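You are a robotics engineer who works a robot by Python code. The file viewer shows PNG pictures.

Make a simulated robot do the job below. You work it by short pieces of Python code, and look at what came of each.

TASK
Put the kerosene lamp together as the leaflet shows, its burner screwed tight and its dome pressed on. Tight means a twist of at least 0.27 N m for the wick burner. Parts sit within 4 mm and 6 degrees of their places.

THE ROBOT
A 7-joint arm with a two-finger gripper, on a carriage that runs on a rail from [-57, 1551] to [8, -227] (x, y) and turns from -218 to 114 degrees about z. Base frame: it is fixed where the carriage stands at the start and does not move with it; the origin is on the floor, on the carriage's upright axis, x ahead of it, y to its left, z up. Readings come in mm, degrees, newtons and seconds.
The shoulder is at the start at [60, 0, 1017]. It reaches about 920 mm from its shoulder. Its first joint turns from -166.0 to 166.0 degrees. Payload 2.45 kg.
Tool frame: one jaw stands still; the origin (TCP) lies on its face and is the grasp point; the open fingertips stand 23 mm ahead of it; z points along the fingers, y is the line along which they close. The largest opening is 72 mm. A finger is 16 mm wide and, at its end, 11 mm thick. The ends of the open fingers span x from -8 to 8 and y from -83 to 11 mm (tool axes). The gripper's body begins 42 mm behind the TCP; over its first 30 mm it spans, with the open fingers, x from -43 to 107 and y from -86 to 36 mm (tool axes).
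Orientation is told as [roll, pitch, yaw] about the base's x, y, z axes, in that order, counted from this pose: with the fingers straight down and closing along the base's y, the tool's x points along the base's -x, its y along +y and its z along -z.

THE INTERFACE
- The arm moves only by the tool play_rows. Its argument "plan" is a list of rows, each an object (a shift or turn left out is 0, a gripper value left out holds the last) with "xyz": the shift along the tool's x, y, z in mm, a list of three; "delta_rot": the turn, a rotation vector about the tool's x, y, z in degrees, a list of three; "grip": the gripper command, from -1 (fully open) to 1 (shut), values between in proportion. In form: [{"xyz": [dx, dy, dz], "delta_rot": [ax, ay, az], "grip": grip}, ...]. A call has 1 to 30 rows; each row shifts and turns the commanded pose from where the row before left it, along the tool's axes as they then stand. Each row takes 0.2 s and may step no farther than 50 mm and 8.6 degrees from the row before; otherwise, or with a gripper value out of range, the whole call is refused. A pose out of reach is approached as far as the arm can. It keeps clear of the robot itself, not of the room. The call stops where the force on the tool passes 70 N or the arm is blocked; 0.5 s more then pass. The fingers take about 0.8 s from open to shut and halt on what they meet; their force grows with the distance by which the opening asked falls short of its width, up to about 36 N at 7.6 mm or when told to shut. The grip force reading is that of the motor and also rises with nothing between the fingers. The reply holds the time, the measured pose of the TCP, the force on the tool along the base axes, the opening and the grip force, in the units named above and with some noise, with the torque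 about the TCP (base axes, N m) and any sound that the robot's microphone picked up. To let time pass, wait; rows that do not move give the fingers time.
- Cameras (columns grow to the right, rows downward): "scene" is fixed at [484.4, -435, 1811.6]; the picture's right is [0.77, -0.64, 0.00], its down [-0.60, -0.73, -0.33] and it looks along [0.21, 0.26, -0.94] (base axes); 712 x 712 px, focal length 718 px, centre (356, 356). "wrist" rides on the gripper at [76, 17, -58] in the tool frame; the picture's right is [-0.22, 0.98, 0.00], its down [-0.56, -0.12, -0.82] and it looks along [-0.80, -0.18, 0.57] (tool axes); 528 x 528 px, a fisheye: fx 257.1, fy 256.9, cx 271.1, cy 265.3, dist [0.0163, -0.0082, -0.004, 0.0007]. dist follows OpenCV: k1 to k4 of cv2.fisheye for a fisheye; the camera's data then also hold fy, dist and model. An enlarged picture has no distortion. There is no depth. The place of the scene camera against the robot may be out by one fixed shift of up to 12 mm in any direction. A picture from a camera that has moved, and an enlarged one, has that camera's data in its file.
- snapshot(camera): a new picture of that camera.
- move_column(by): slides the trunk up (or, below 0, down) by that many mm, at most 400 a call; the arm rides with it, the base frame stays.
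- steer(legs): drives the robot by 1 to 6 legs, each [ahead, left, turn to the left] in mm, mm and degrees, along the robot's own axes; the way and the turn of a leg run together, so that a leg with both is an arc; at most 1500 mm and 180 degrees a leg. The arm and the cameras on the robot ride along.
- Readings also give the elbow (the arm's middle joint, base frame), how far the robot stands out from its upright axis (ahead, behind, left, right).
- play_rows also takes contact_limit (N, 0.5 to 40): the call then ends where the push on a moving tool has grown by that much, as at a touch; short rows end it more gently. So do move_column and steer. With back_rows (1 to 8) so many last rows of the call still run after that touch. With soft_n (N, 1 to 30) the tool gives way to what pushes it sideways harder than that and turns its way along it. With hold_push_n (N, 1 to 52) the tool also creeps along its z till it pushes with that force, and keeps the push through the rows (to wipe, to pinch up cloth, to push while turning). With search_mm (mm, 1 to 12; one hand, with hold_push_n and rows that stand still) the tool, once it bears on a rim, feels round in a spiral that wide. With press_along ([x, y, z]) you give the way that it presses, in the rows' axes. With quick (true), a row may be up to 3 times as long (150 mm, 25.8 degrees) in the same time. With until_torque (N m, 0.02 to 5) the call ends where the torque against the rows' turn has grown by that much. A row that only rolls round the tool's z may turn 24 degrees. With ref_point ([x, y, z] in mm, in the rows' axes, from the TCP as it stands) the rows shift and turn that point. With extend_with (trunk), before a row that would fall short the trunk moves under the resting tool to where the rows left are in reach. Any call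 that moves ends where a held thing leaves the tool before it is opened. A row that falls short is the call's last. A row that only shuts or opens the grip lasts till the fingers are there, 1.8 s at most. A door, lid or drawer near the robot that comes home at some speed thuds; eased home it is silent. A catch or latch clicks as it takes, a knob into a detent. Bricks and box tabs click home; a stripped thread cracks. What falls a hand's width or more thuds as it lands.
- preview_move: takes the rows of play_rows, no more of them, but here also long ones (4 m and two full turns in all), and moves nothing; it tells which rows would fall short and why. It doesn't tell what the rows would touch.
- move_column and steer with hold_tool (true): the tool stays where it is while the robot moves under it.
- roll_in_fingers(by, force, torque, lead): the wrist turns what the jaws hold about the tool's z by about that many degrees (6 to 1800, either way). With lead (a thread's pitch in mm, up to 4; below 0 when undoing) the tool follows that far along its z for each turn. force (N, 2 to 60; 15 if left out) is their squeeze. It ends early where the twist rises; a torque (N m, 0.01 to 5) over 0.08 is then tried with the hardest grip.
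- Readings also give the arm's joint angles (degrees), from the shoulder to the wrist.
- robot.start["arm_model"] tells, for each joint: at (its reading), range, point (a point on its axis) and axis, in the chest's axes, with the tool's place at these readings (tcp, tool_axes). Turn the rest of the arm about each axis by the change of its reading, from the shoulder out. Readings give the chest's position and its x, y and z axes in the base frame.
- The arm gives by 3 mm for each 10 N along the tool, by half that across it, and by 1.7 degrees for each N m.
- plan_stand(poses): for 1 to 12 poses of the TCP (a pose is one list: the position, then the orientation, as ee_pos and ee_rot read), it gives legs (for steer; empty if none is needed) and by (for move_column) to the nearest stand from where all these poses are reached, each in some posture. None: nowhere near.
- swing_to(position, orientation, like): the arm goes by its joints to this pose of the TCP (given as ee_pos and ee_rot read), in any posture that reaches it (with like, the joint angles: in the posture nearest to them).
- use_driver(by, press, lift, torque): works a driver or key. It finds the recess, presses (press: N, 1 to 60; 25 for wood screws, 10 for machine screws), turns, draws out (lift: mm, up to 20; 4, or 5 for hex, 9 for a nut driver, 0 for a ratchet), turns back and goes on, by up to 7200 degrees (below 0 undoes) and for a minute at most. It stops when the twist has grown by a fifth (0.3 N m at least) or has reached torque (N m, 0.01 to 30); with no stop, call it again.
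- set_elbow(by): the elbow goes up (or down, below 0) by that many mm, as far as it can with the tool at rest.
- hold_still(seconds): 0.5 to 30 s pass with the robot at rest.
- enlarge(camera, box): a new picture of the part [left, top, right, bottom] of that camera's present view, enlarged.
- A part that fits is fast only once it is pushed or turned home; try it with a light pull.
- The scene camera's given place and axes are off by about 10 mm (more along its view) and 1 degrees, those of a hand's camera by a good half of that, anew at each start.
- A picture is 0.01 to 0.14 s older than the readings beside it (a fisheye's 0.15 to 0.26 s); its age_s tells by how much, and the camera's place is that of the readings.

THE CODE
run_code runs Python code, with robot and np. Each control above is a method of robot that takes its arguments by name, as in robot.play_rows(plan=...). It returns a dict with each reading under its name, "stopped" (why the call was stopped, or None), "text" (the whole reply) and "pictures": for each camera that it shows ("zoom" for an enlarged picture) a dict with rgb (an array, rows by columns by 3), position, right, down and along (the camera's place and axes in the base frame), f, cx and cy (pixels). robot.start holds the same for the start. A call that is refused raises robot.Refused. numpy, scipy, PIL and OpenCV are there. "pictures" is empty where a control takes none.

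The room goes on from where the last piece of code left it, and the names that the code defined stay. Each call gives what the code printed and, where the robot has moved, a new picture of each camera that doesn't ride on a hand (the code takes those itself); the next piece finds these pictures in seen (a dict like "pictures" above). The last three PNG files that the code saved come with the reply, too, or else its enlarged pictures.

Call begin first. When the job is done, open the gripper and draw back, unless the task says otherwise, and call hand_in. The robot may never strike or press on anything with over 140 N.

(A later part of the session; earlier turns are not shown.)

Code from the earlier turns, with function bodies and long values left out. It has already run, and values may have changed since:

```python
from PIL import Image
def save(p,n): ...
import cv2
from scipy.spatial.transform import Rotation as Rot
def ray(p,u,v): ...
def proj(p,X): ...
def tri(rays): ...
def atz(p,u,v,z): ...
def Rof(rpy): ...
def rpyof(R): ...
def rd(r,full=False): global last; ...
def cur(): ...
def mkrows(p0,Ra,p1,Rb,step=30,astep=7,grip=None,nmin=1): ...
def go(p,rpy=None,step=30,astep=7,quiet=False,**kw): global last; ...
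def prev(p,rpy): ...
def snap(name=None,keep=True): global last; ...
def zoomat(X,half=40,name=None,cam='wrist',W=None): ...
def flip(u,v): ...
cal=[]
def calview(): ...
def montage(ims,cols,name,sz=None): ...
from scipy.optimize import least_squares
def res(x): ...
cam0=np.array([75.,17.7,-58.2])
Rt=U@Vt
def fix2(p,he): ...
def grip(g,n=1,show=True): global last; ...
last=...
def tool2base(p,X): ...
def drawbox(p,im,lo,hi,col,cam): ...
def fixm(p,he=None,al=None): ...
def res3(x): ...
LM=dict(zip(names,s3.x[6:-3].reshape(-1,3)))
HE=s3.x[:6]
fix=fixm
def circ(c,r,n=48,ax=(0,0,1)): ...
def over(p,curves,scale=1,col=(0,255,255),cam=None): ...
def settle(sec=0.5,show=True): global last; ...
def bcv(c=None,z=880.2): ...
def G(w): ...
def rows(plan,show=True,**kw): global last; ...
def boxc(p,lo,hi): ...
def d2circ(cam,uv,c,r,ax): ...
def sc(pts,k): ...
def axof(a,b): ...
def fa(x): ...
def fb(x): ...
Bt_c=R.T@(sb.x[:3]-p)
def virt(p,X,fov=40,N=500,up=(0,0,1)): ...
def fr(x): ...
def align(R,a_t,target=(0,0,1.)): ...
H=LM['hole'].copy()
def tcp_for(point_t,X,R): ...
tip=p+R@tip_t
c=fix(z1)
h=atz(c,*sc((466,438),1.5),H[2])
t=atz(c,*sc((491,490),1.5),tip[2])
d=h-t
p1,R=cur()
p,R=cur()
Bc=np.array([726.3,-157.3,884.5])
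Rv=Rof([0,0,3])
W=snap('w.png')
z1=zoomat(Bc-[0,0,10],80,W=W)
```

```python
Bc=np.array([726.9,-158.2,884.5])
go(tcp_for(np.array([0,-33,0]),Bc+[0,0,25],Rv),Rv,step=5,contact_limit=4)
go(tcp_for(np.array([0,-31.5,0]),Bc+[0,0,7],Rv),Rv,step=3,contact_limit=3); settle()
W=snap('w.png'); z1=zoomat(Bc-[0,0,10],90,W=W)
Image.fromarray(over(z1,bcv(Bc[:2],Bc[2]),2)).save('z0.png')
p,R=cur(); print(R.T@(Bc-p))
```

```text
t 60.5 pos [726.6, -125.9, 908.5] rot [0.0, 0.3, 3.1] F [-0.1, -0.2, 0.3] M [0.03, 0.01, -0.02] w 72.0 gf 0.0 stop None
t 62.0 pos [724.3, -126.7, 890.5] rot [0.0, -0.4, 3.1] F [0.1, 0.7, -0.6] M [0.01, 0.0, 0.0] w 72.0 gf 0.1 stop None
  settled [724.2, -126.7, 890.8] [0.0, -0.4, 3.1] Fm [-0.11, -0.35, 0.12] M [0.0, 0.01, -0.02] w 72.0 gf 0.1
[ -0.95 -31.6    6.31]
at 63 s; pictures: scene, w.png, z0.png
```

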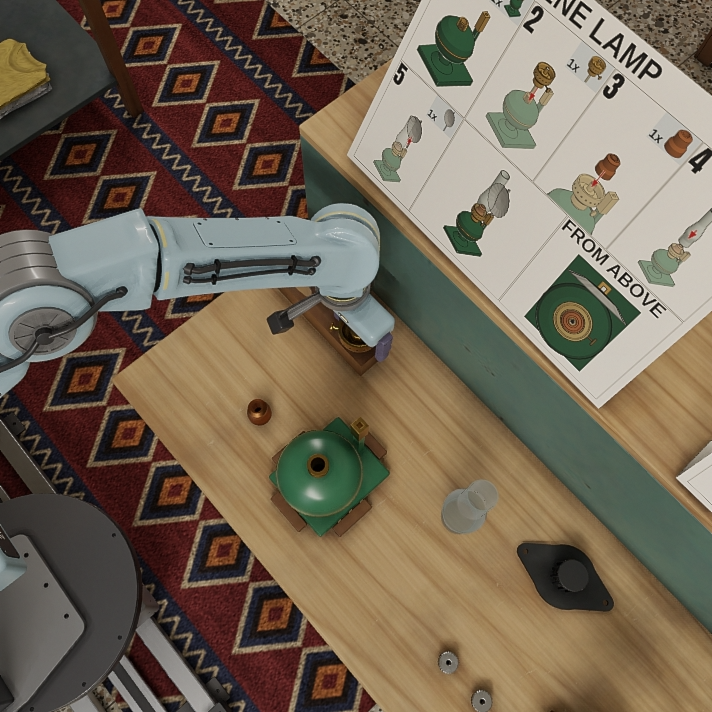

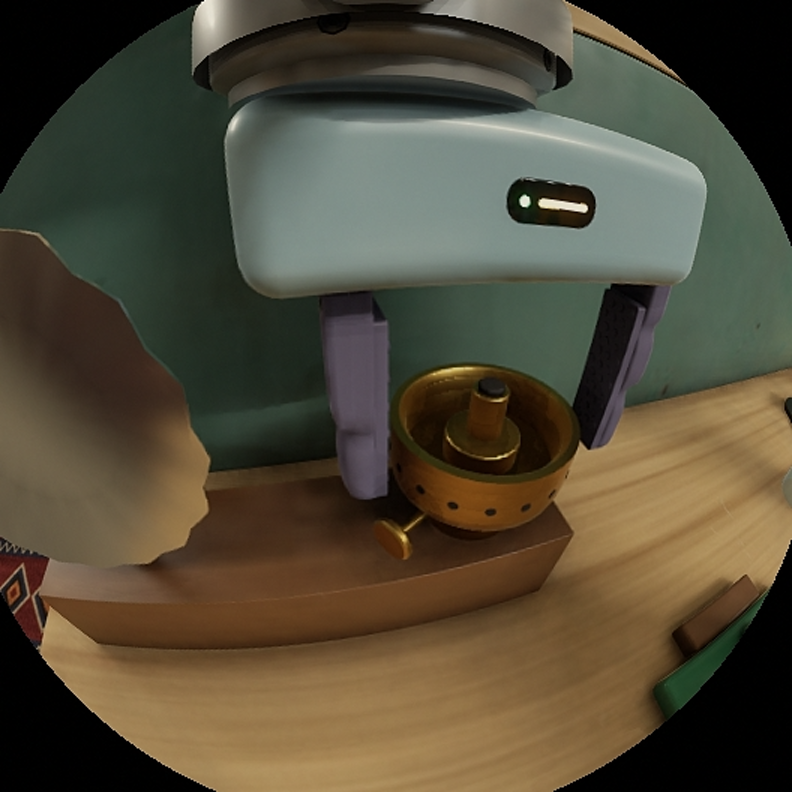

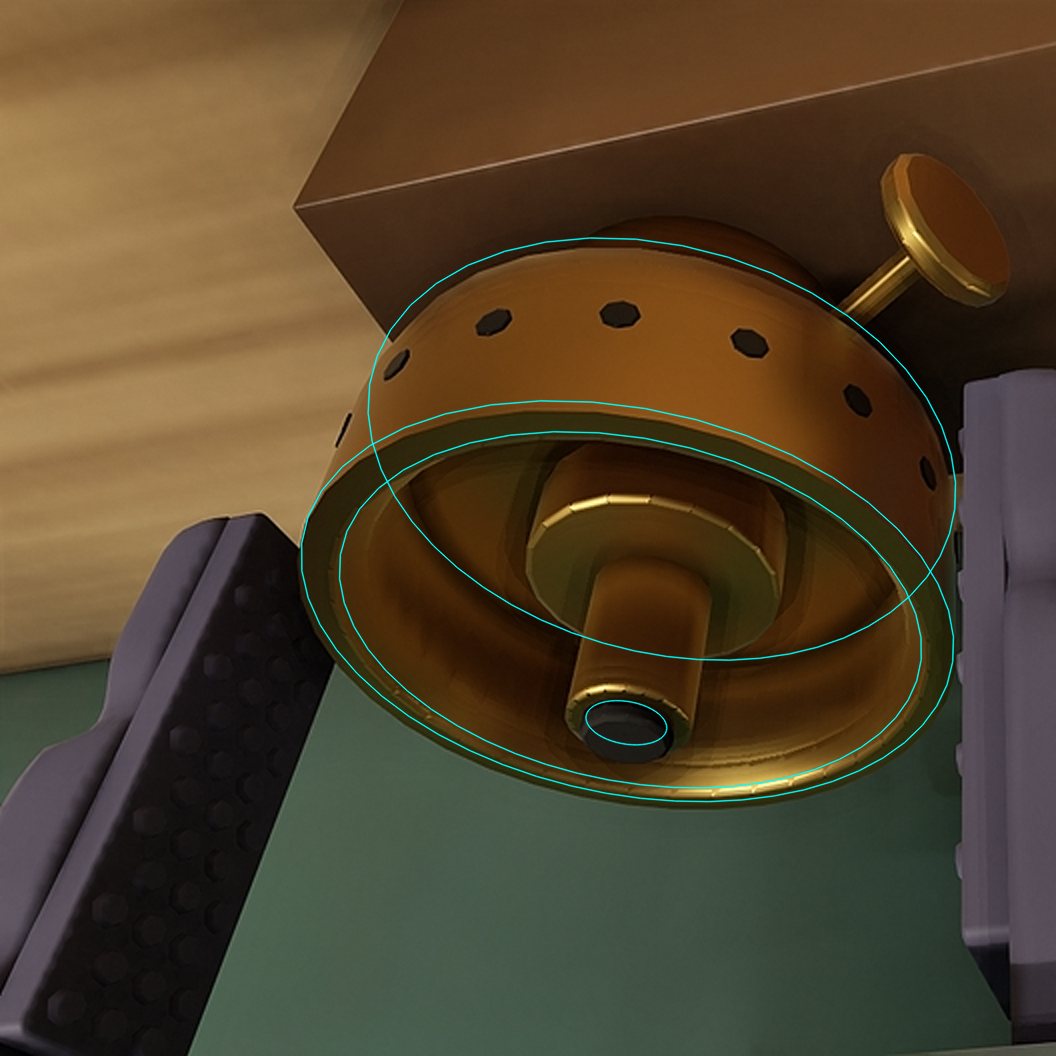

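```python
def toolcam(p):
    q=dict(p); A=Rot.from_rotvec(np.radians(HE[3:])).as_matrix()@Rt
    q['position']=cam0+HE[:3]; q['right'],q['down'],q['along']=A.T; q.pop('ee_pos',None); return q
rows([{'xyz':[-0.8,-1.3,0]},{'xyz':[-0.7,-1.3,0]}]); settle()
rows([{'grip':G(62)}]);rows([{'grip':G(55)}]); settle(); rows([{'grip':G(48)}]); settle()
p,R=cur()
go(p+[0,0,15],R,step=4,contact_limit=5); go(p+[0,0,55],R,step=10); settle()
W=snap('w.png'); z1=zoomat(tool2base(W,[0,-29,25]),95,W=W)
Image.fromarray(cv2.resize(z1['rgb'],None,fx=2,fy=2,interpolation=cv2.INTER_CUBIC)).save('z0.png')
```

```text
t 63.2 pos [726.0, -129.2, 893.0] rot [0.1, -0.2, 3.1] F [-1.1, -0.3, -0.6] M [0.02, -0.01, 0.02] w 72.0 gf 0.0 stop None
  settled [726.0, -129.2, 892.9] [0.1, -0.5, 3.1] Fm [0.18, 0.1, 0.18] M [-0.01, 0.03, -0.02] w 72.0 gf 0.2
t 64.3 pos [726.0, -129.2, 892.9] rot [0.1, -0.5, 3.1] F [-0.2, 0.1, 0.6] M [0.02, 0.02, 0.01] w 61.9 gf 0.1 stop None
t 65.1 pos [726.0, -129.3, 892.9] rot [0.1, -0.5, 3.1] F [0.0, -0.1, -0.1] M [0.01, -0.02, 0.03] w 57.3 gf 10.9 stop None
  settled [726.0, -129.3, 892.9] [0.1, -0.5, 3.1] Fm [-0.12, -0.08, -0.19] M [0.0, -0.03, -0.03] w 57.3 gf 10.4
t 66.2 pos [726.0, -129.5, 892.9] rot [0.1, -0.5, 3.1] F [-0.8, -0.2, -0.2] M [-0.02, 0.0, -0.02] w 57.2 gf 34.0 stop None
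  settled [726.0, -129.4, 892.9] [0.1, -0.5, 3.1] Fm [0.18, -0.25, -0.17] M [0.0, -0.02, 0.02] w 57.2 gf 33.7
t 67.9 pos [727.9, -128.2, 907.6] rot [0.0, -0.4, 3.0] F [0.0, 0.1, 0.6] M [-0.02, 0.01, -0.02] w 58.7 gf 0.2 stop None
t 69.4 pos [723.1, -128.8, 948.2] rot [0.1, -0.4, 3.0] F [-0.5, 0.1, -0.9] M [0.01, 0.02, 0.0] w 56.9 gf 33.6 stop None
  settled [723.3, -128.8, 948.0] [0.0, -0.4, 3.1] Fm [0.42, -0.48, -0.82] M [0.03, 0.04, 0.03] w 56.9 gf 34.0
at 70 s; pictures: scene, w.png, z0.png
```

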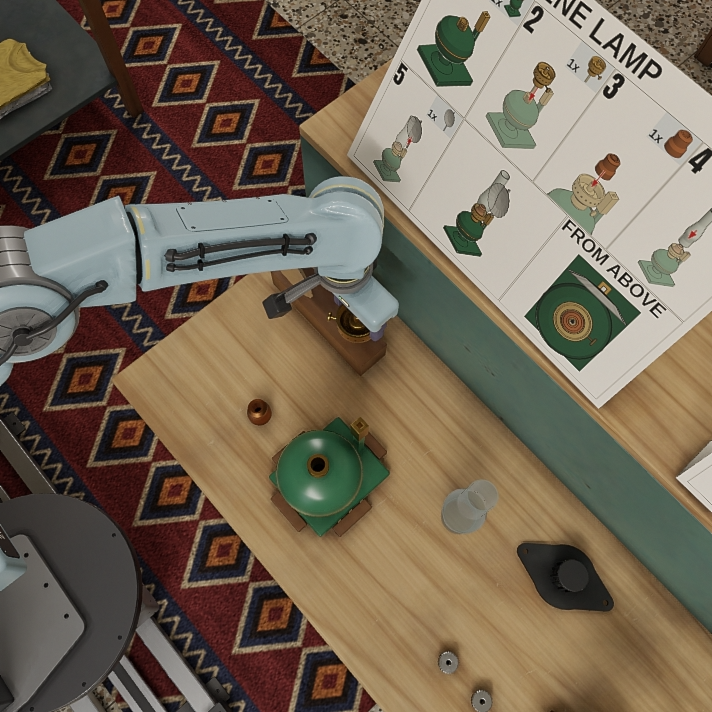

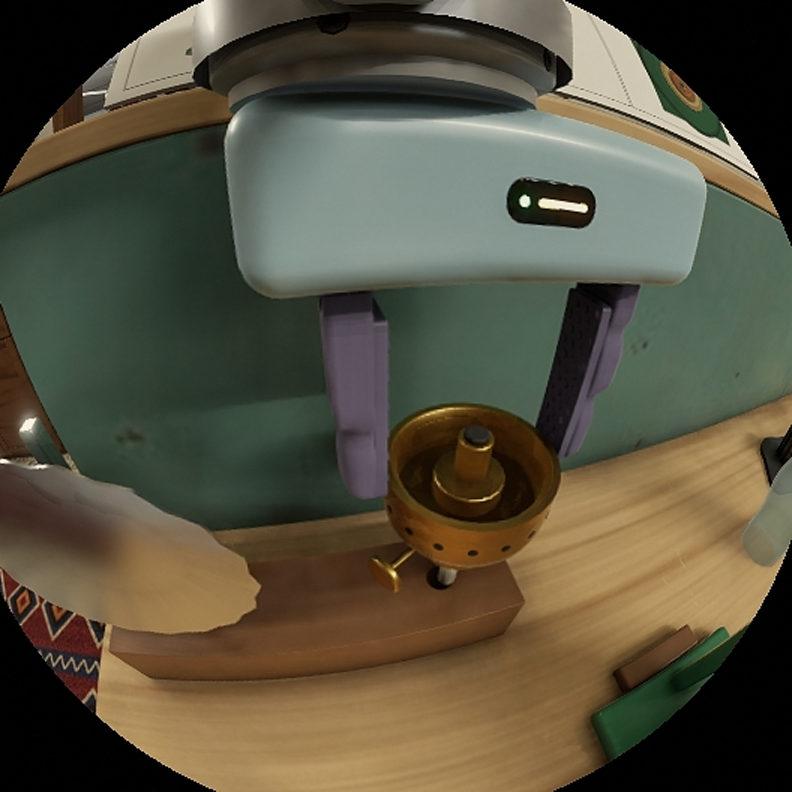

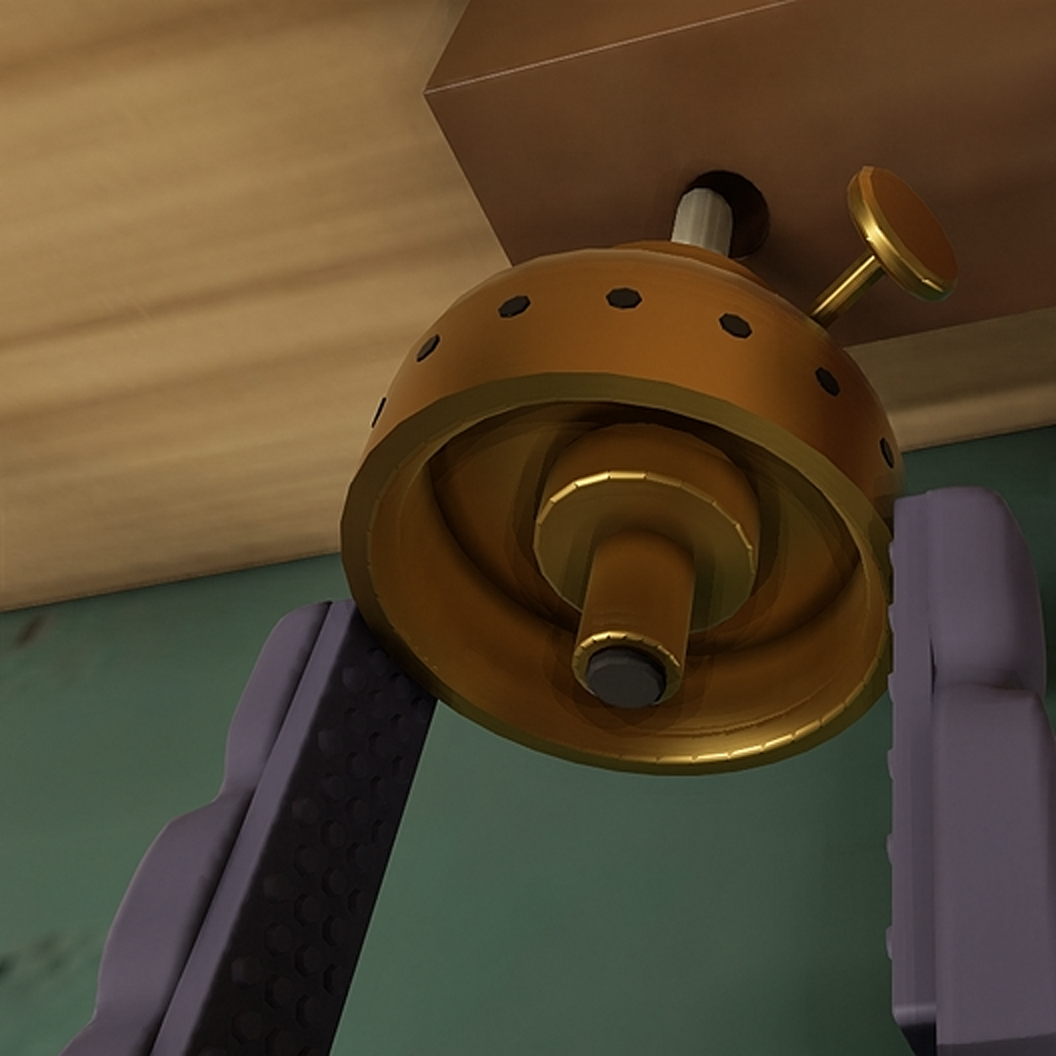

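```python
tc=toolcam(z1)
rimC=sc([(340,535),(360,470),(420,405),(500,378),(600,372),(700,388),(790,430),(860,500),(365,620),(440,700),(540,752),(640,773),(740,770),(820,748),(875,705)],2)
def fitB(tc,rim,top,bot,x0=(0,-28.7,10,0,0)):
    def f(x):
        c=x[:3];ax=-axof(*x[3:5])
        o=[d2circ(tc,rim,c,28.7,ax),proj(tc,c+ax*9.6)-top]
        if bot is not None: o.append(d2circ(tc,bot,c-ax*81.5,4,ax))
        return np.concatenate(o)
    s=least_squares(f,x0); print(s.x,np.degrees(s.x[3:5]),np.abs(s.fun).max()); return s.x[:3],-axof(*s.x[3:5])
Bt_c,Bt_a=fitB(tc,rimC,sc((626,680),2),sc([(700,188),(679,205),(728,203)],2))
p,R=cur(); tip=p+R@(Bt_c-81.5*Bt_a); print(tip, atz(fix2(z1,HE),*sc((724,215),2),841.5))
```

```text
[  1.97 -28.56  20.59  -0.    -0.01] [-0.16 -0.78] 2.7156538271306916
[ 723.88 -158.49  845.9 ] [ 726.36 -156.99  841.5 ]
at 70 s; pictures: none, as the robot has not moved
```

```python
p,R=cur()
go(p+[2.3,1.2,0],R,step=1.5); settle()
p,R=cur(); print(p+R@(Bt_c-81.5*Bt_a))
go(p+[0,0,-12],R,step=3,contact_limit=2.5); 
if not last['stopped']:
    p,R=cur(); go(p+[0,0,-26],R,step=5,contact_limit=2.5)
if not last['stopped']:
    p,R=cur(); go(p+[0,0,-10],R,step=1.2,contact_limit=2.5)
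settle(); p,R=cur(); print('rim',p+R@Bt_c)
W=snap('w.png')
```

```text
t 70.5 pos [725.7, -128.2, 947.8] rot [0.0, -0.4, 3.1] F [0.1, 0.6, -0.3] M [0.04, -0.01, 0.04] w 56.9 gf 33.8 stop None
  settled [725.6, -128.2, 947.6] [0.0, -0.4, 3.1] Fm [0.23, 0.34, -0.85] M [0.03, 0.03, -0.04] w 56.9 gf 33.3
[ 726.18 -157.89  845.5 ]
t 72.3 pos [725.8, -128.6, 935.1] rot [0.1, -0.4, 2.9] F [-0.2, -0.1, -0.8] M [0.02, 0.01, 0.0] w 56.9 gf 33.3 stop None
t 74.0 pos [726.9, -129.4, 910.5] rot [0.2, -0.4, 3.1] F [-0.6, -0.4, -0.7] M [0.07, -0.05, -0.01] w 56.9 gf 33.7 stop None
t 75.4 pos [728.6, -128.2, 907.7] rot [0.1, -0.3, 3.1] F [-0.7, 0.3, 0.6] M [0.04, 0.01, 0.01] w 56.9 gf 33.2 stop stopped in row 4: the force on the tool changed by as much as was asked; the commanded pose now lies on the row's line, as far along as the tool got
  settled [728.6, -128.3, 907.7] [0.1, -0.3, 3.1] Fm [0.13, 0.79, 0.12] M [0.01, 0.03, -0.03] w 56.9 gf 32.7
rim [ 728.28 -156.88  887.05]
at 76 s; pictures: scene, w.png
```

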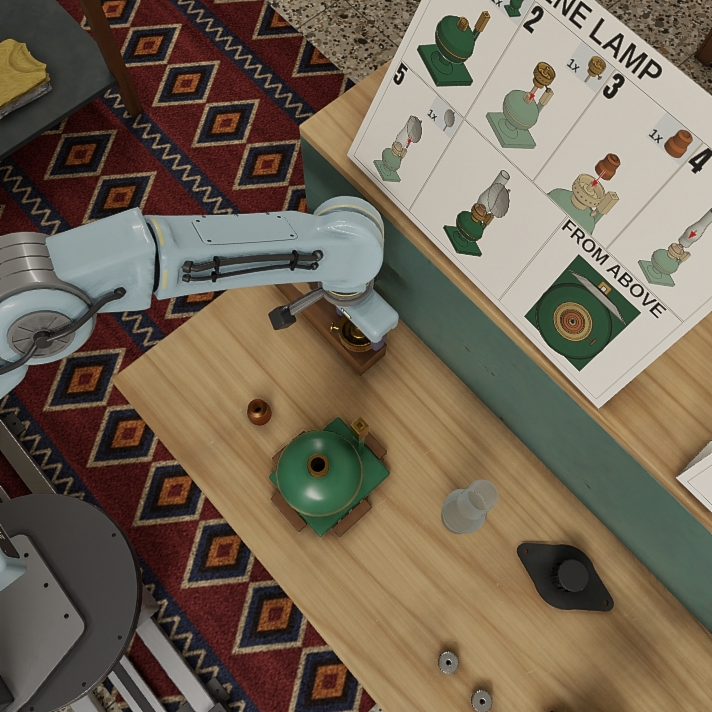

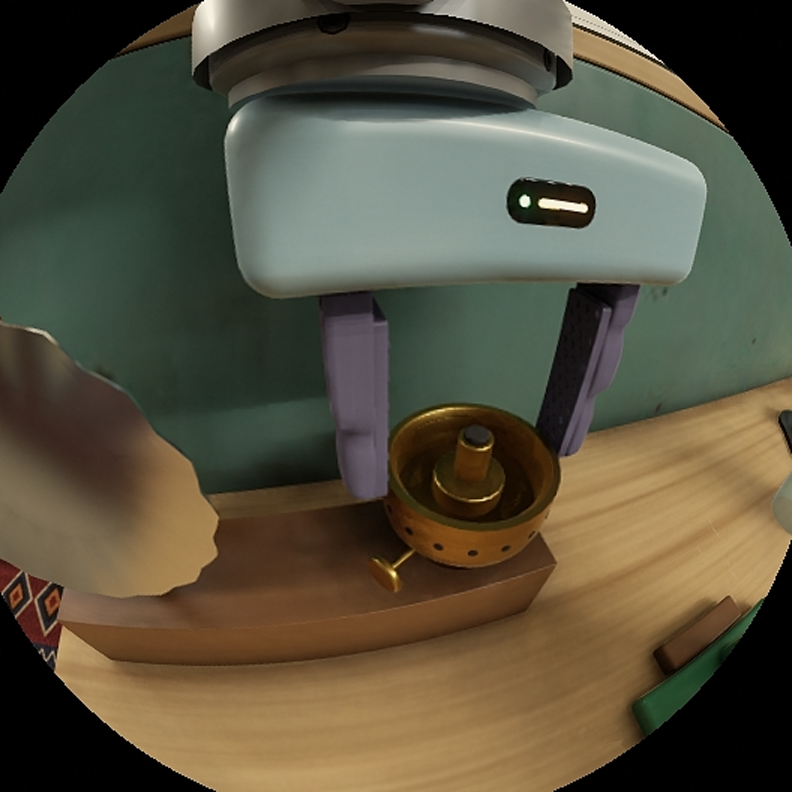

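```python
p,R=cur(); Bc=p+R@Bt_c
rows([{'grip':G(62)}]);rows([{'grip':G(70)}])
go(tcp_for(np.array([0,-31,0]),Bc+[0,0,20],Rv),Rv,step=1.5)
go(tcp_for(np.array([0,-30.5,0]),Bc+[0,0,5.5],Rv),Rv,step=3,contact_limit=3); settle()
p,R=cur(); print(R.T@(Bc-p))
W=snap(); z1=zoomat(Bc-[0,0,10],90,W=W)
Image.fromarray(over(z1,bcv(Bc[:2],Bc[2]),2,cam=fix2(z1,HE))).save('z0.png')
```

```text
t 76.7 pos [728.6, -128.3, 907.7] rot [0.1, -0.3, 3.1] F [0.0, -0.2, 0.4] M [0.06, 0.02, 0.01] w 62.0 gf 0.1 stop None
t 77.3 pos [728.6, -128.3, 907.7] rot [0.1, -0.3, 3.1] F [0.3, 0.2, 0.3] M [-0.01, 0.0, -0.02] w 69.9 gf 0.5 stop None
t 78.3 pos [724.3, -125.7, 907.4] rot [0.1, -0.3, 3.1] F [0.8, -0.5, 0.3] M [0.0, 0.0, 0.02] w 69.9 gf 0.0 stop None
t 79.8 pos [727.8, -126.1, 890.5] rot [-0.3, 0.1, 3.0] F [-0.4, -0.1, 0.0] M [0.01, 0.01, -0.01] w 69.9 gf 0.0 stop None
  settled [727.7, -126.1, 890.6] [-0.3, 0.1, 3.0] Fm [0.21, 0.05, -0.28] M [-0.01, 0.04, 0.01] w 69.9 gf 0.2
[  1.03 -30.75   3.72]
at 80 s; pictures: scene, z0.png
```

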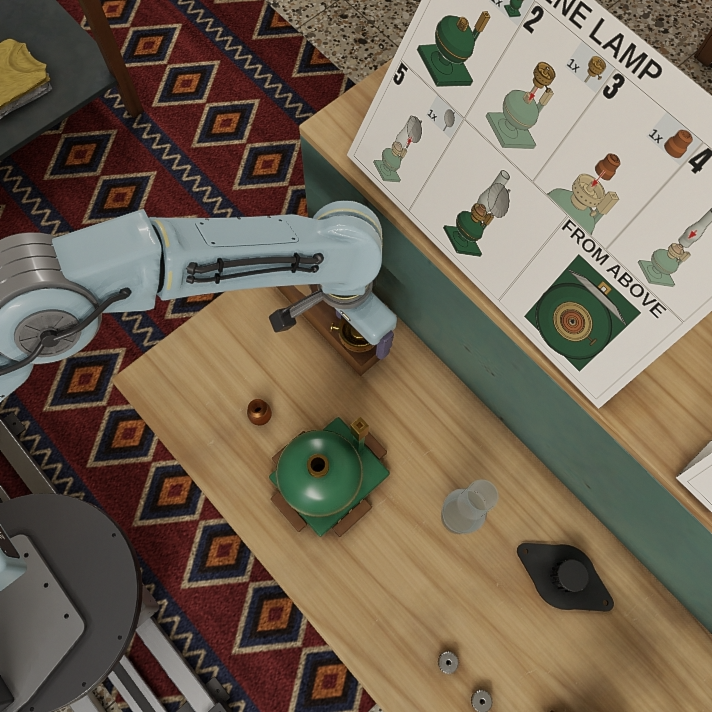

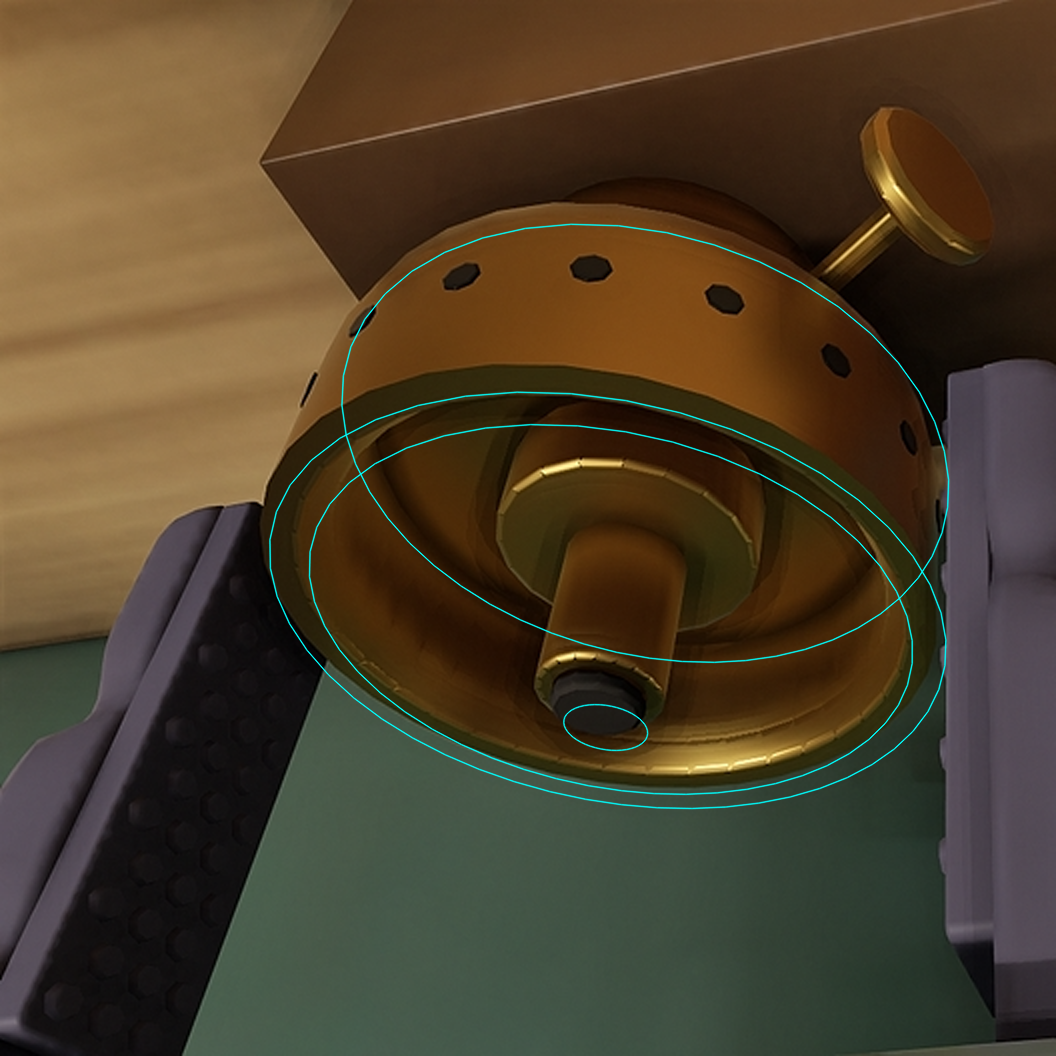

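```python
rimD=sc([(261,510),(290,440),(360,392),(440,370),(520,365),(620,374),(720,402),(810,448),(880,510),(275,595),(340,672),(430,731),(540,771),(660,786),(770,778),(860,744),(920,690)],2)
Bt_c,Bt_a=fitB(toolcam(z1),rimD,sc((599,711),2),None)
print(Rof(last['ee_rot']).T@(z1['position']-z1['ee_pos']))
```

```text
[  3.24 -30.76   4.6    0.01   0.01] [0.35 0.37] 2.2407211449943816
[ 76.09  17.29 -59.06]
at 80 s; pictures: none, as the robot has not moved
```

```python
rows([{'xyz':[1.2,-0.9,-0.3]},{'xyz':[1.2,-0.9,-0.3]}]); settle()
rows([{'grip':G(55)}]); rows([{'grip':1}]); settle(1.0)
W=snap(); z1=zoomat(tool2base(W,[0,-29,15]),90,W=W)
def tcv(c,a): return [circ(c,28.7,ax=a),circ(c,25.7,ax=a),circ(c+9.6*a,4,ax=a),circ(c-19*a,28.7,ax=a)]
Image.fromarray(over(z1,tcv(np.array([0,-28.6,5.5]),np.array([0,0,-1.])),2,cam=toolcam(z1))).save('z0.png')
```

```text
t 81.0 pos [726.1, -128.8, 890.9] rot [-0.3, 0.1, 3.0] F [0.8, 0.3, 0.6] M [0.0, -0.01, -0.02] w 69.9 gf 0.1 stop None
  settled [726.2, -128.7, 891.0] [-0.3, 0.1, 3.0] Fm [-0.25, -0.66, 0.19] M [0.01, 0.01, -0.01] w 69.9 gf 0.0
t 82.3 pos [723.4, -128.7, 891.9] rot [0.0, 0.2, 2.6] F [0.2, 0.3, -0.1] M [-0.01, -0.02, 0.01] w 57.4 gf 11.5 stop None
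t 82.9 pos [723.4, -128.9, 891.9] rot [0.0, 0.3, 2.6] F [0.1, 0.4, 1.1] M [-0.01, 0.02, 0.02] w 57.1 gf 34.5 stop None
  settled [723.4, -128.8, 891.9] [0.0, 0.3, 2.6] Fm [-0.01, -0.31, -0.08] M [0.0, -0.02, 0.01] w 57.1 gf 34.4
at 84 s; pictures: scene, z0.png
```

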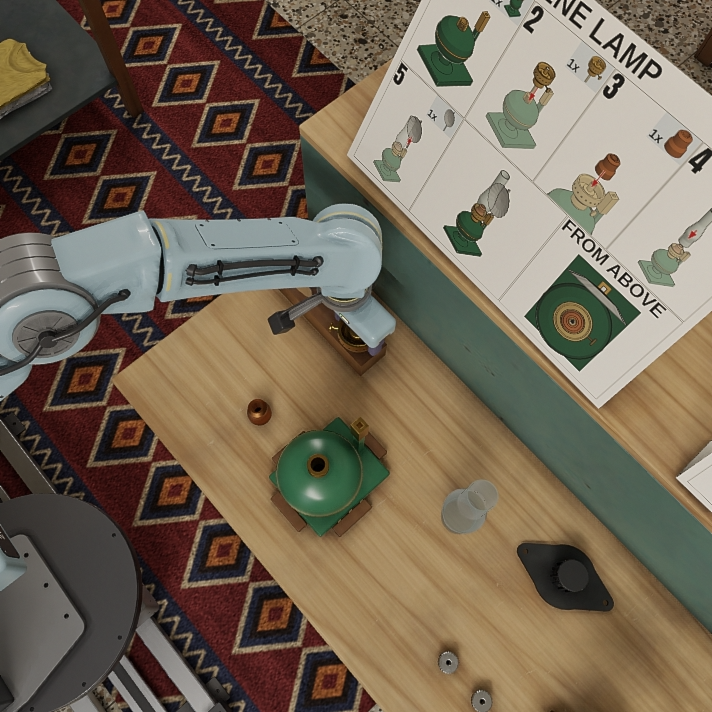

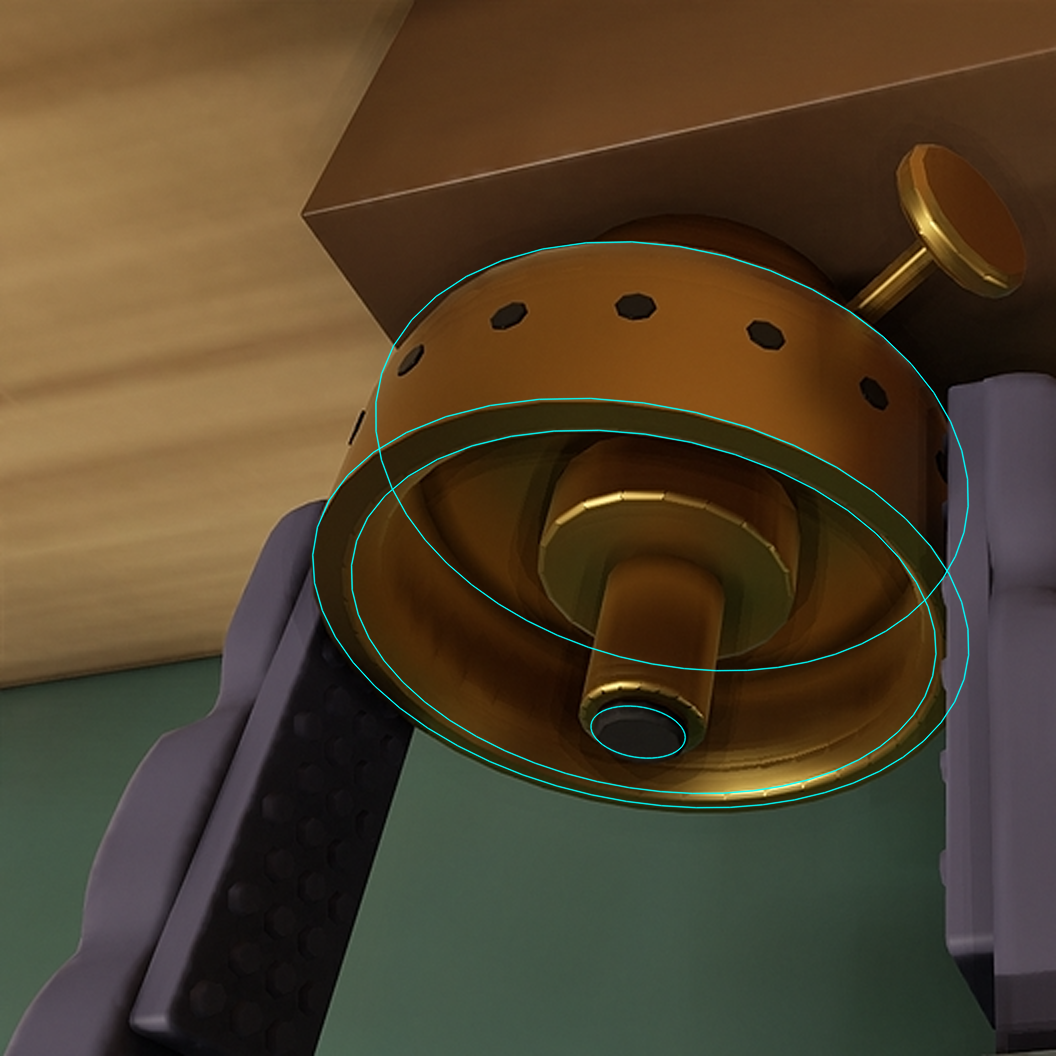

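```python
Bt_c=np.array([0,-28.6,5.4]);Bt_a=np.array([0,0,-1.])
p,R=cur()
go(p+[0,0,8],R,step=4); settle()
if last['gripper_force']>25:
    go(p+[0,0,55],R,step=10); settle()
if last['gripper_force']>25:
    go([700,-135,1055],Rv,step=20)
    go([520,-225,1055],Rv,step=25); settle()
W=snap('w.png'); N=LM['neck']; zn=[zoomat(N,44,W=W)]
Image.fromarray(over(zn[0],[circ(N,13),circ(N,8.5)],2)).save('z0.png')
```

```text
t 84.6 pos [723.6, -127.3, 899.3] rot [0.1, 0.2, 2.6] F [-0.4, 0.9, -0.5] M [0.03, -0.01, -0.01] w 57.1 gf 34.5 stop None
  settled [723.7, -127.4, 898.9] [0.1, 0.2, 2.6] Fm [0.01, -0.4, -1.09] M [0.04, 0.03, -0.02] w 57.1 gf 34.6
t 86.5 pos [725.4, -128.8, 949.1] rot [0.1, 0.3, 2.6] F [0.2, 0.2, -1.2] M [-0.01, -0.01, 0.0] w 57.1 gf 34.3 stop None
  settled [725.5, -128.7, 949.0] [0.1, 0.2, 2.6] Fm [0.05, -0.11, -0.97] M [0.05, 0.01, 0.02] w 57.1 gf 34.5
t 88.7 pos [700.7, -136.6, 1056.2] rot [-0.3, 0.6, 3.1] F [-0.4, 0.2, -0.5] M [-0.02, 0.01, -0.01] w 57.1 gf 34.2 stop None
t 90.9 pos [517.3, -221.8, 1051.7] rot [-0.1, -0.3, 3.2] F [-0.4, 0.6, -1.3] M [0.03, 0.05, 0.01] w 57.1 gf 35.0 stop None
  settled [517.3, -221.7, 1051.8] [-0.1, -0.2, 3.1] Fm [-0.16, 0.23, -0.53] M [0.01, 0.0, 0.03] w 57.1 gf 34.6
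at 91 s; pictures: scene, w.png, z0.png
```

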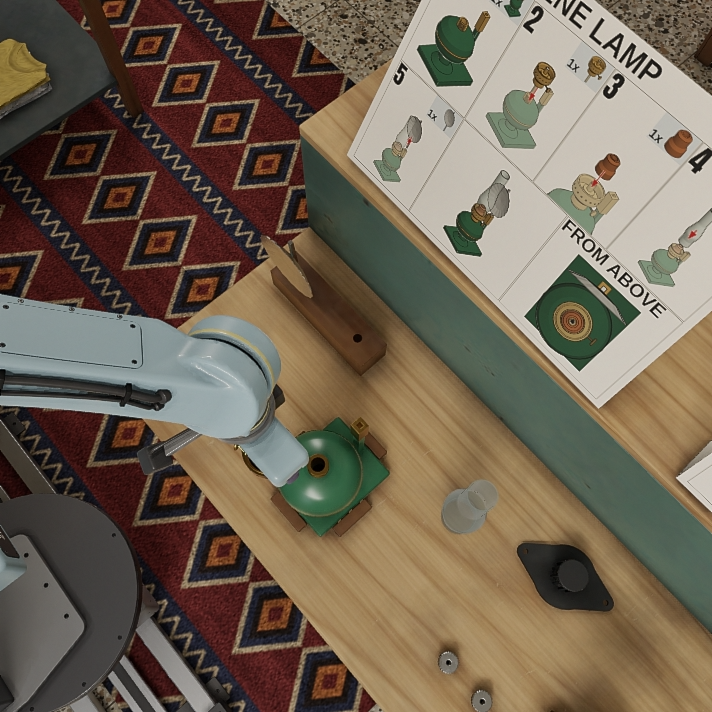

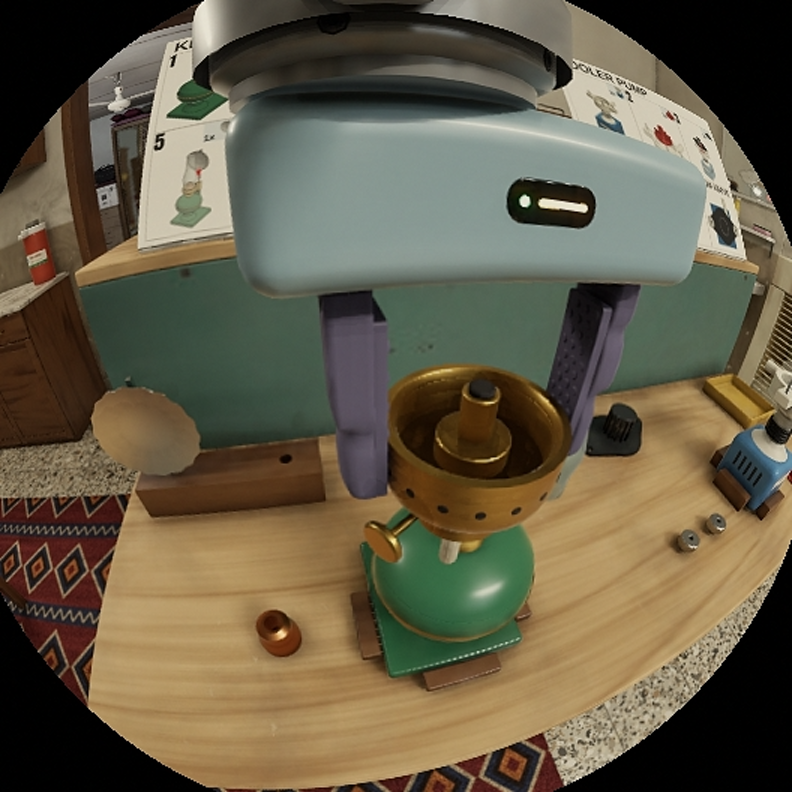

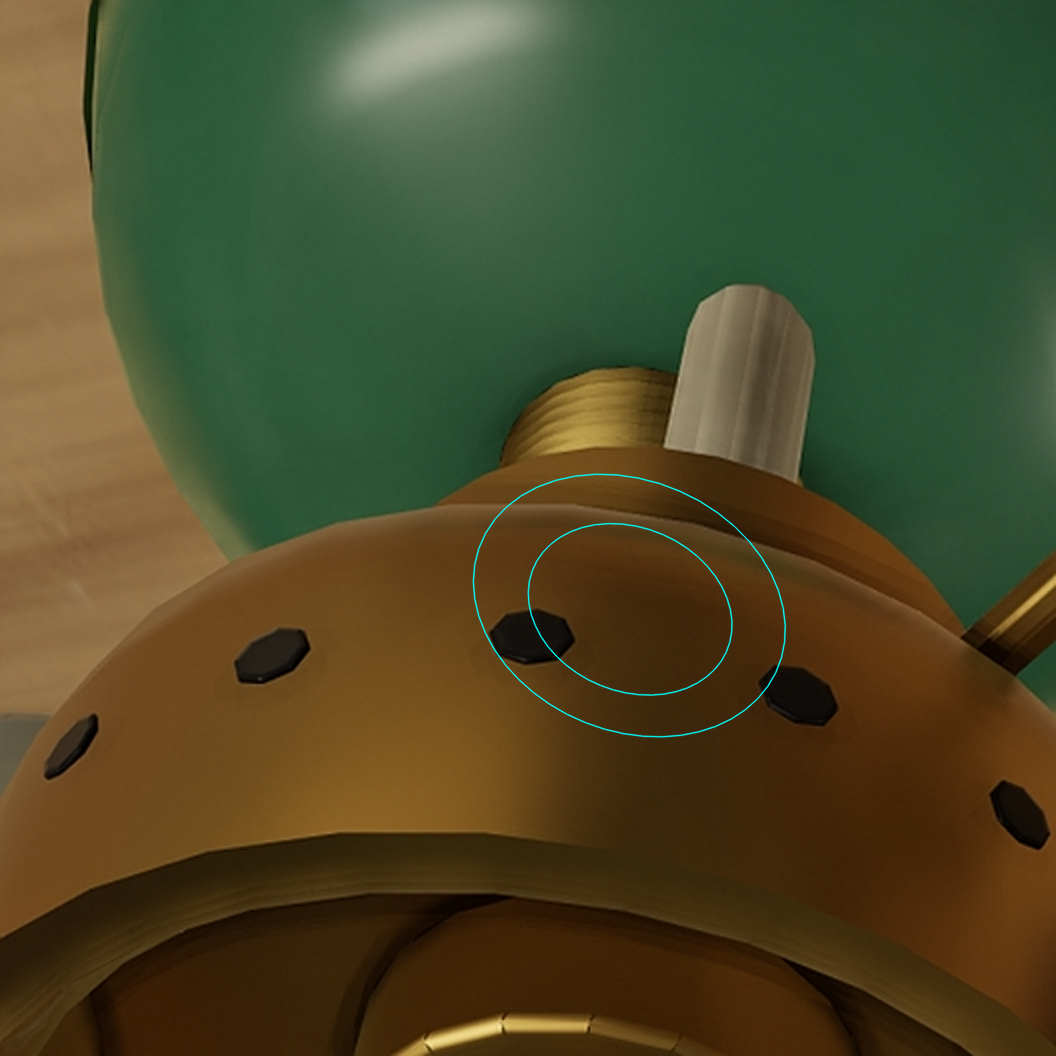

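```python
tip_t=Bt_c-81.5*Bt_a
go(tcp_for(tip_t,N+[0,0,18],Rv),Rv,step=10); settle()
W=snap('w.png'); z1=zoomat(N+[0,0,5],44,W=W)
p,R=cur(); tip=p+R@tip_t; print(tip)
ncv=[circ(N,13),circ(N,8.5),circ(N-[0,0,16],13)]
Image.fromarray(over(z1,ncv+[circ(tip,4)],2)).save('z0.png')
montage([over(cal[i]['neck'],ncv) for i in (1,2,3,4,5,7)],3,'m0.png')
```

```text
t 92.9 pos [563.1, -250.6, 1041.6] rot [-0.1, -0.2, 3.2] F [0.2, -0.7, -0.6] M [0.06, 0.01, 0.06] w 57.1 gf 34.4 stop None
  settled [563.0, -250.4, 1041.6] [-0.1, -0.2, 3.2] Fm [0.2, 0.17, -0.8] M [0.03, 0.02, 0.01] w 57.1 gf 34.4
[ 564.91 -279.09  954.75]
at 93 s; pictures: scene, w.png, z0.png, m0.png
```

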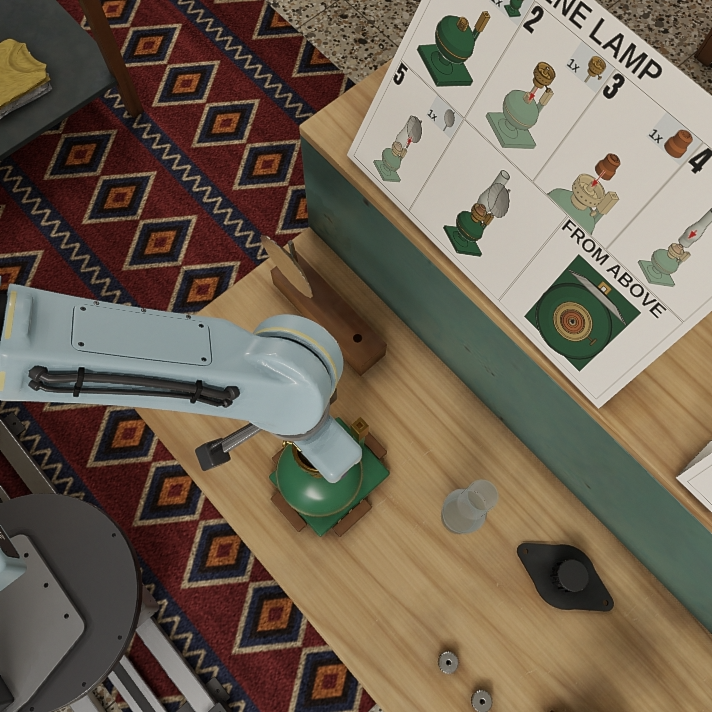

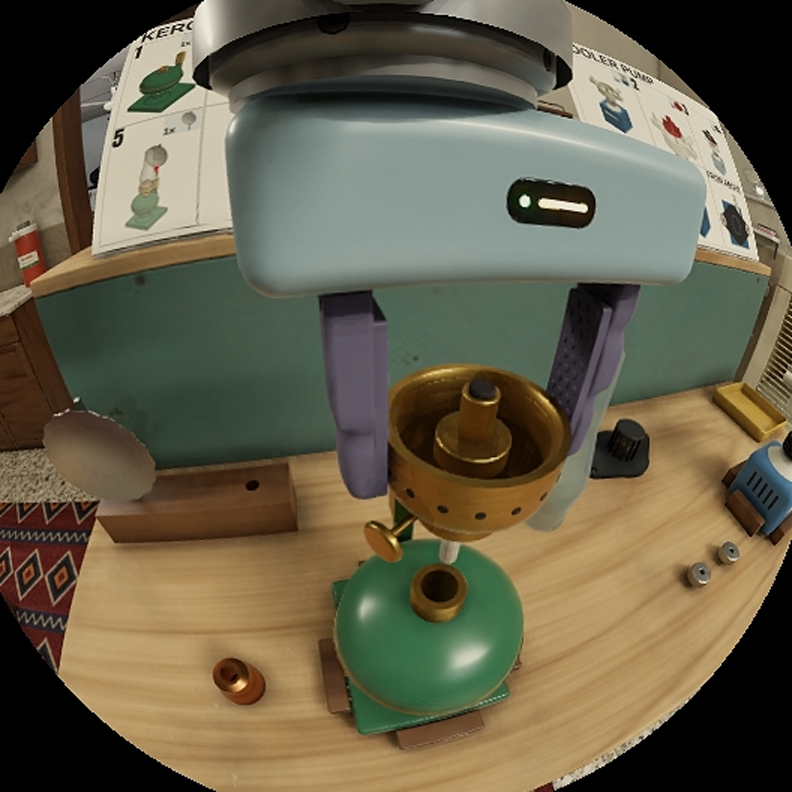

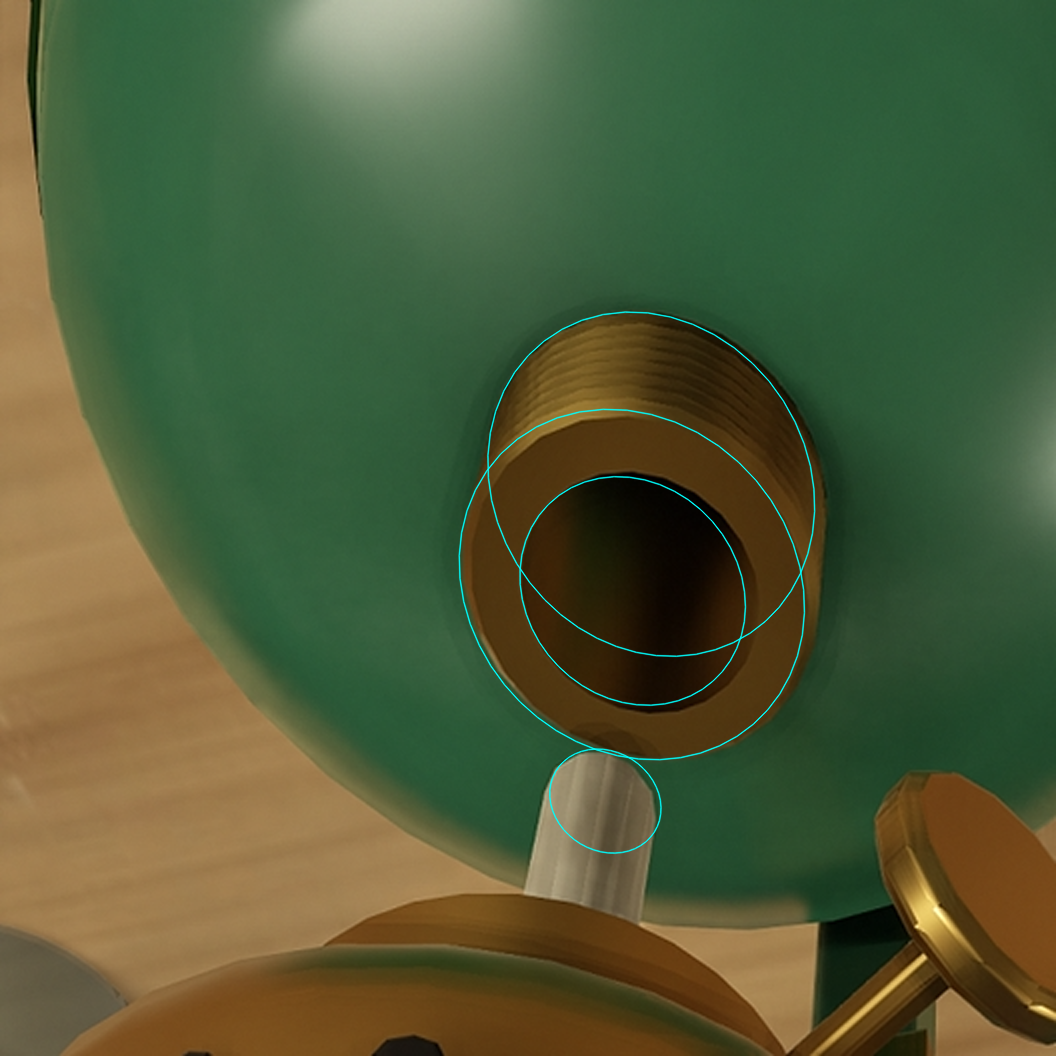

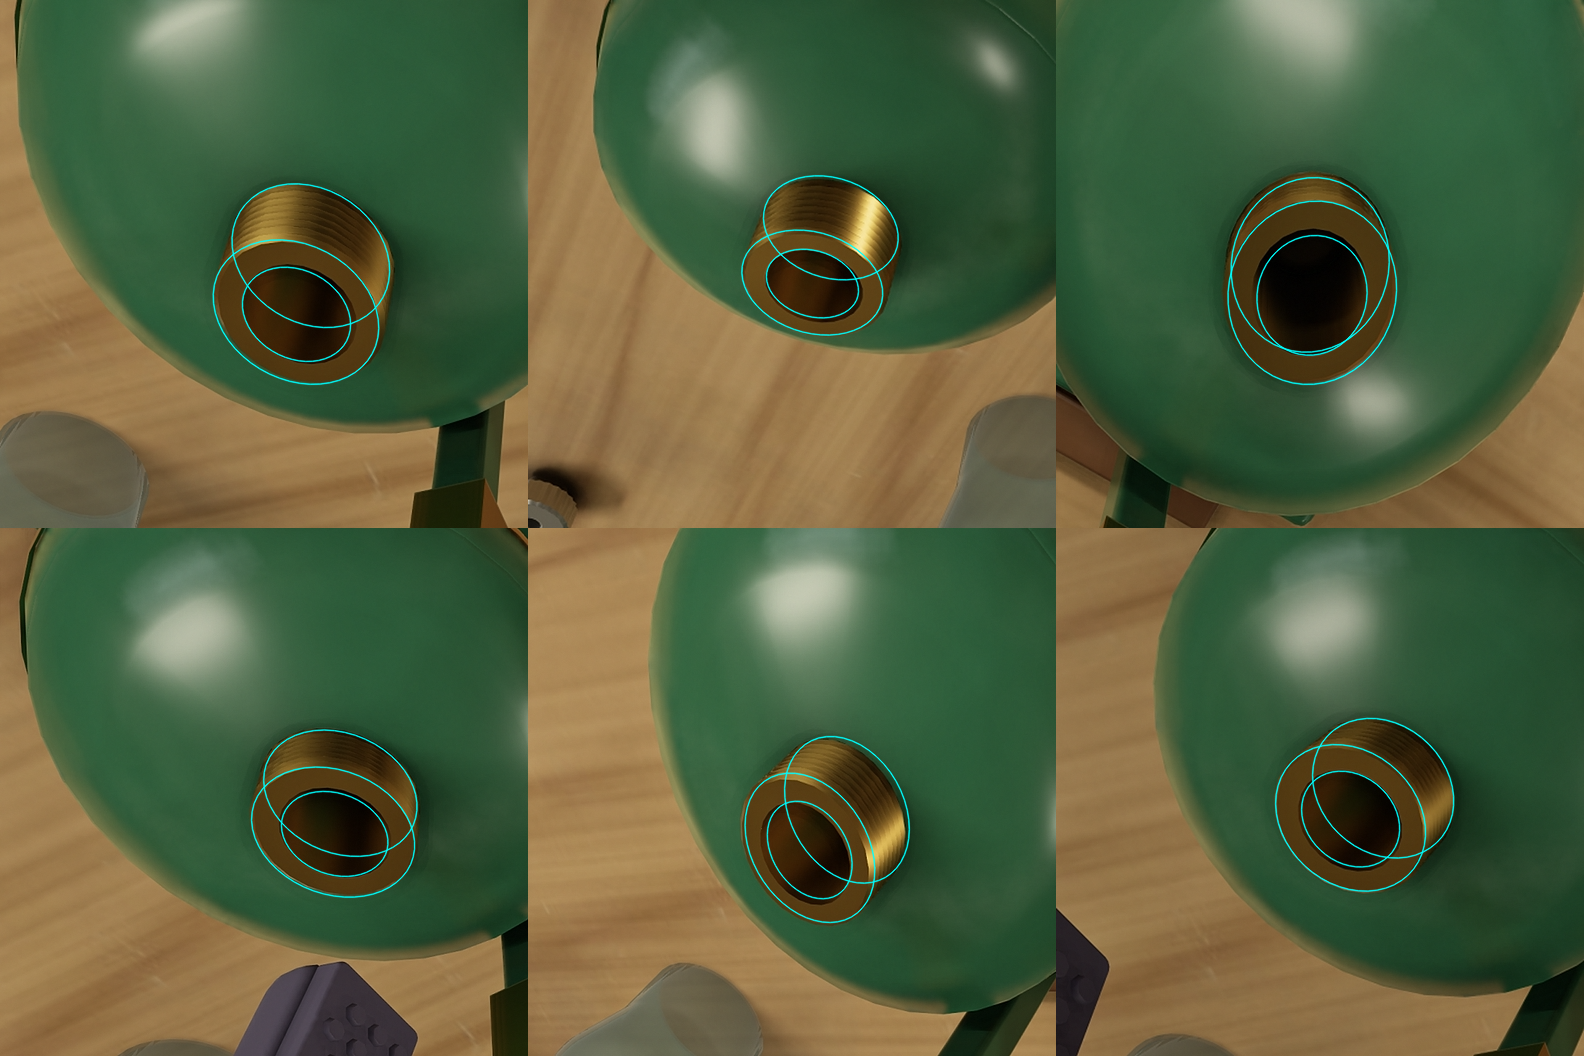

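```python
def goto(p,R,tol=0.6,n=3,step=3,**kw):
    for i in range(n):
        r=go(p,R,step=step,quiet=True,**kw); 
        if r['stopped']: break
        settle(show=False); e=cur()[0]-np.array(p)
        if np.linalg.norm(e)<tol: break
    print('goto',last['ee_pos'],last['ee_rot'],'err',cur()[0]-np.array(p),'Fm',last.get('mean force'),'w',last['grip_width'],'gf',last['gripper_force'])
Nn=atz(fix2(z1,HE),*sc((638,592),2),N[2]); print(Nn, atz(fix(z1),*sc((638,592),2),N[2]))
goto(tcp_for(tip_t,[Nn[0],Nn[1],N[2]+6],Rv),Rv)
W=snap(); z1=zoomat(N+[0,0,5],44,W=W)
p,R=cur(); tip=p+R@tip_t; print(tip)
ncv=[circ(N,13),circ(N,9),circ(N-[0,0,16],13.5)]
Image.fromarray(over(z1,ncv+[circ(tip,4)],2,cam=fix2(z1,HE))).save('z0.png')
```

```text
[ 561.28 -277.46  934.69] [ 560.23 -277.17  934.69]
goto [559.8, -248.9, 1027.2] [0.0, -0.3, 2.7] err [ 0.01  0.   -0.39] Fm [-0.14, 0.26, -0.33] w 57.1 gf 34.5
[ 561.6  -277.45  940.3 ]
at 97 s; pictures: scene, z0.png
```

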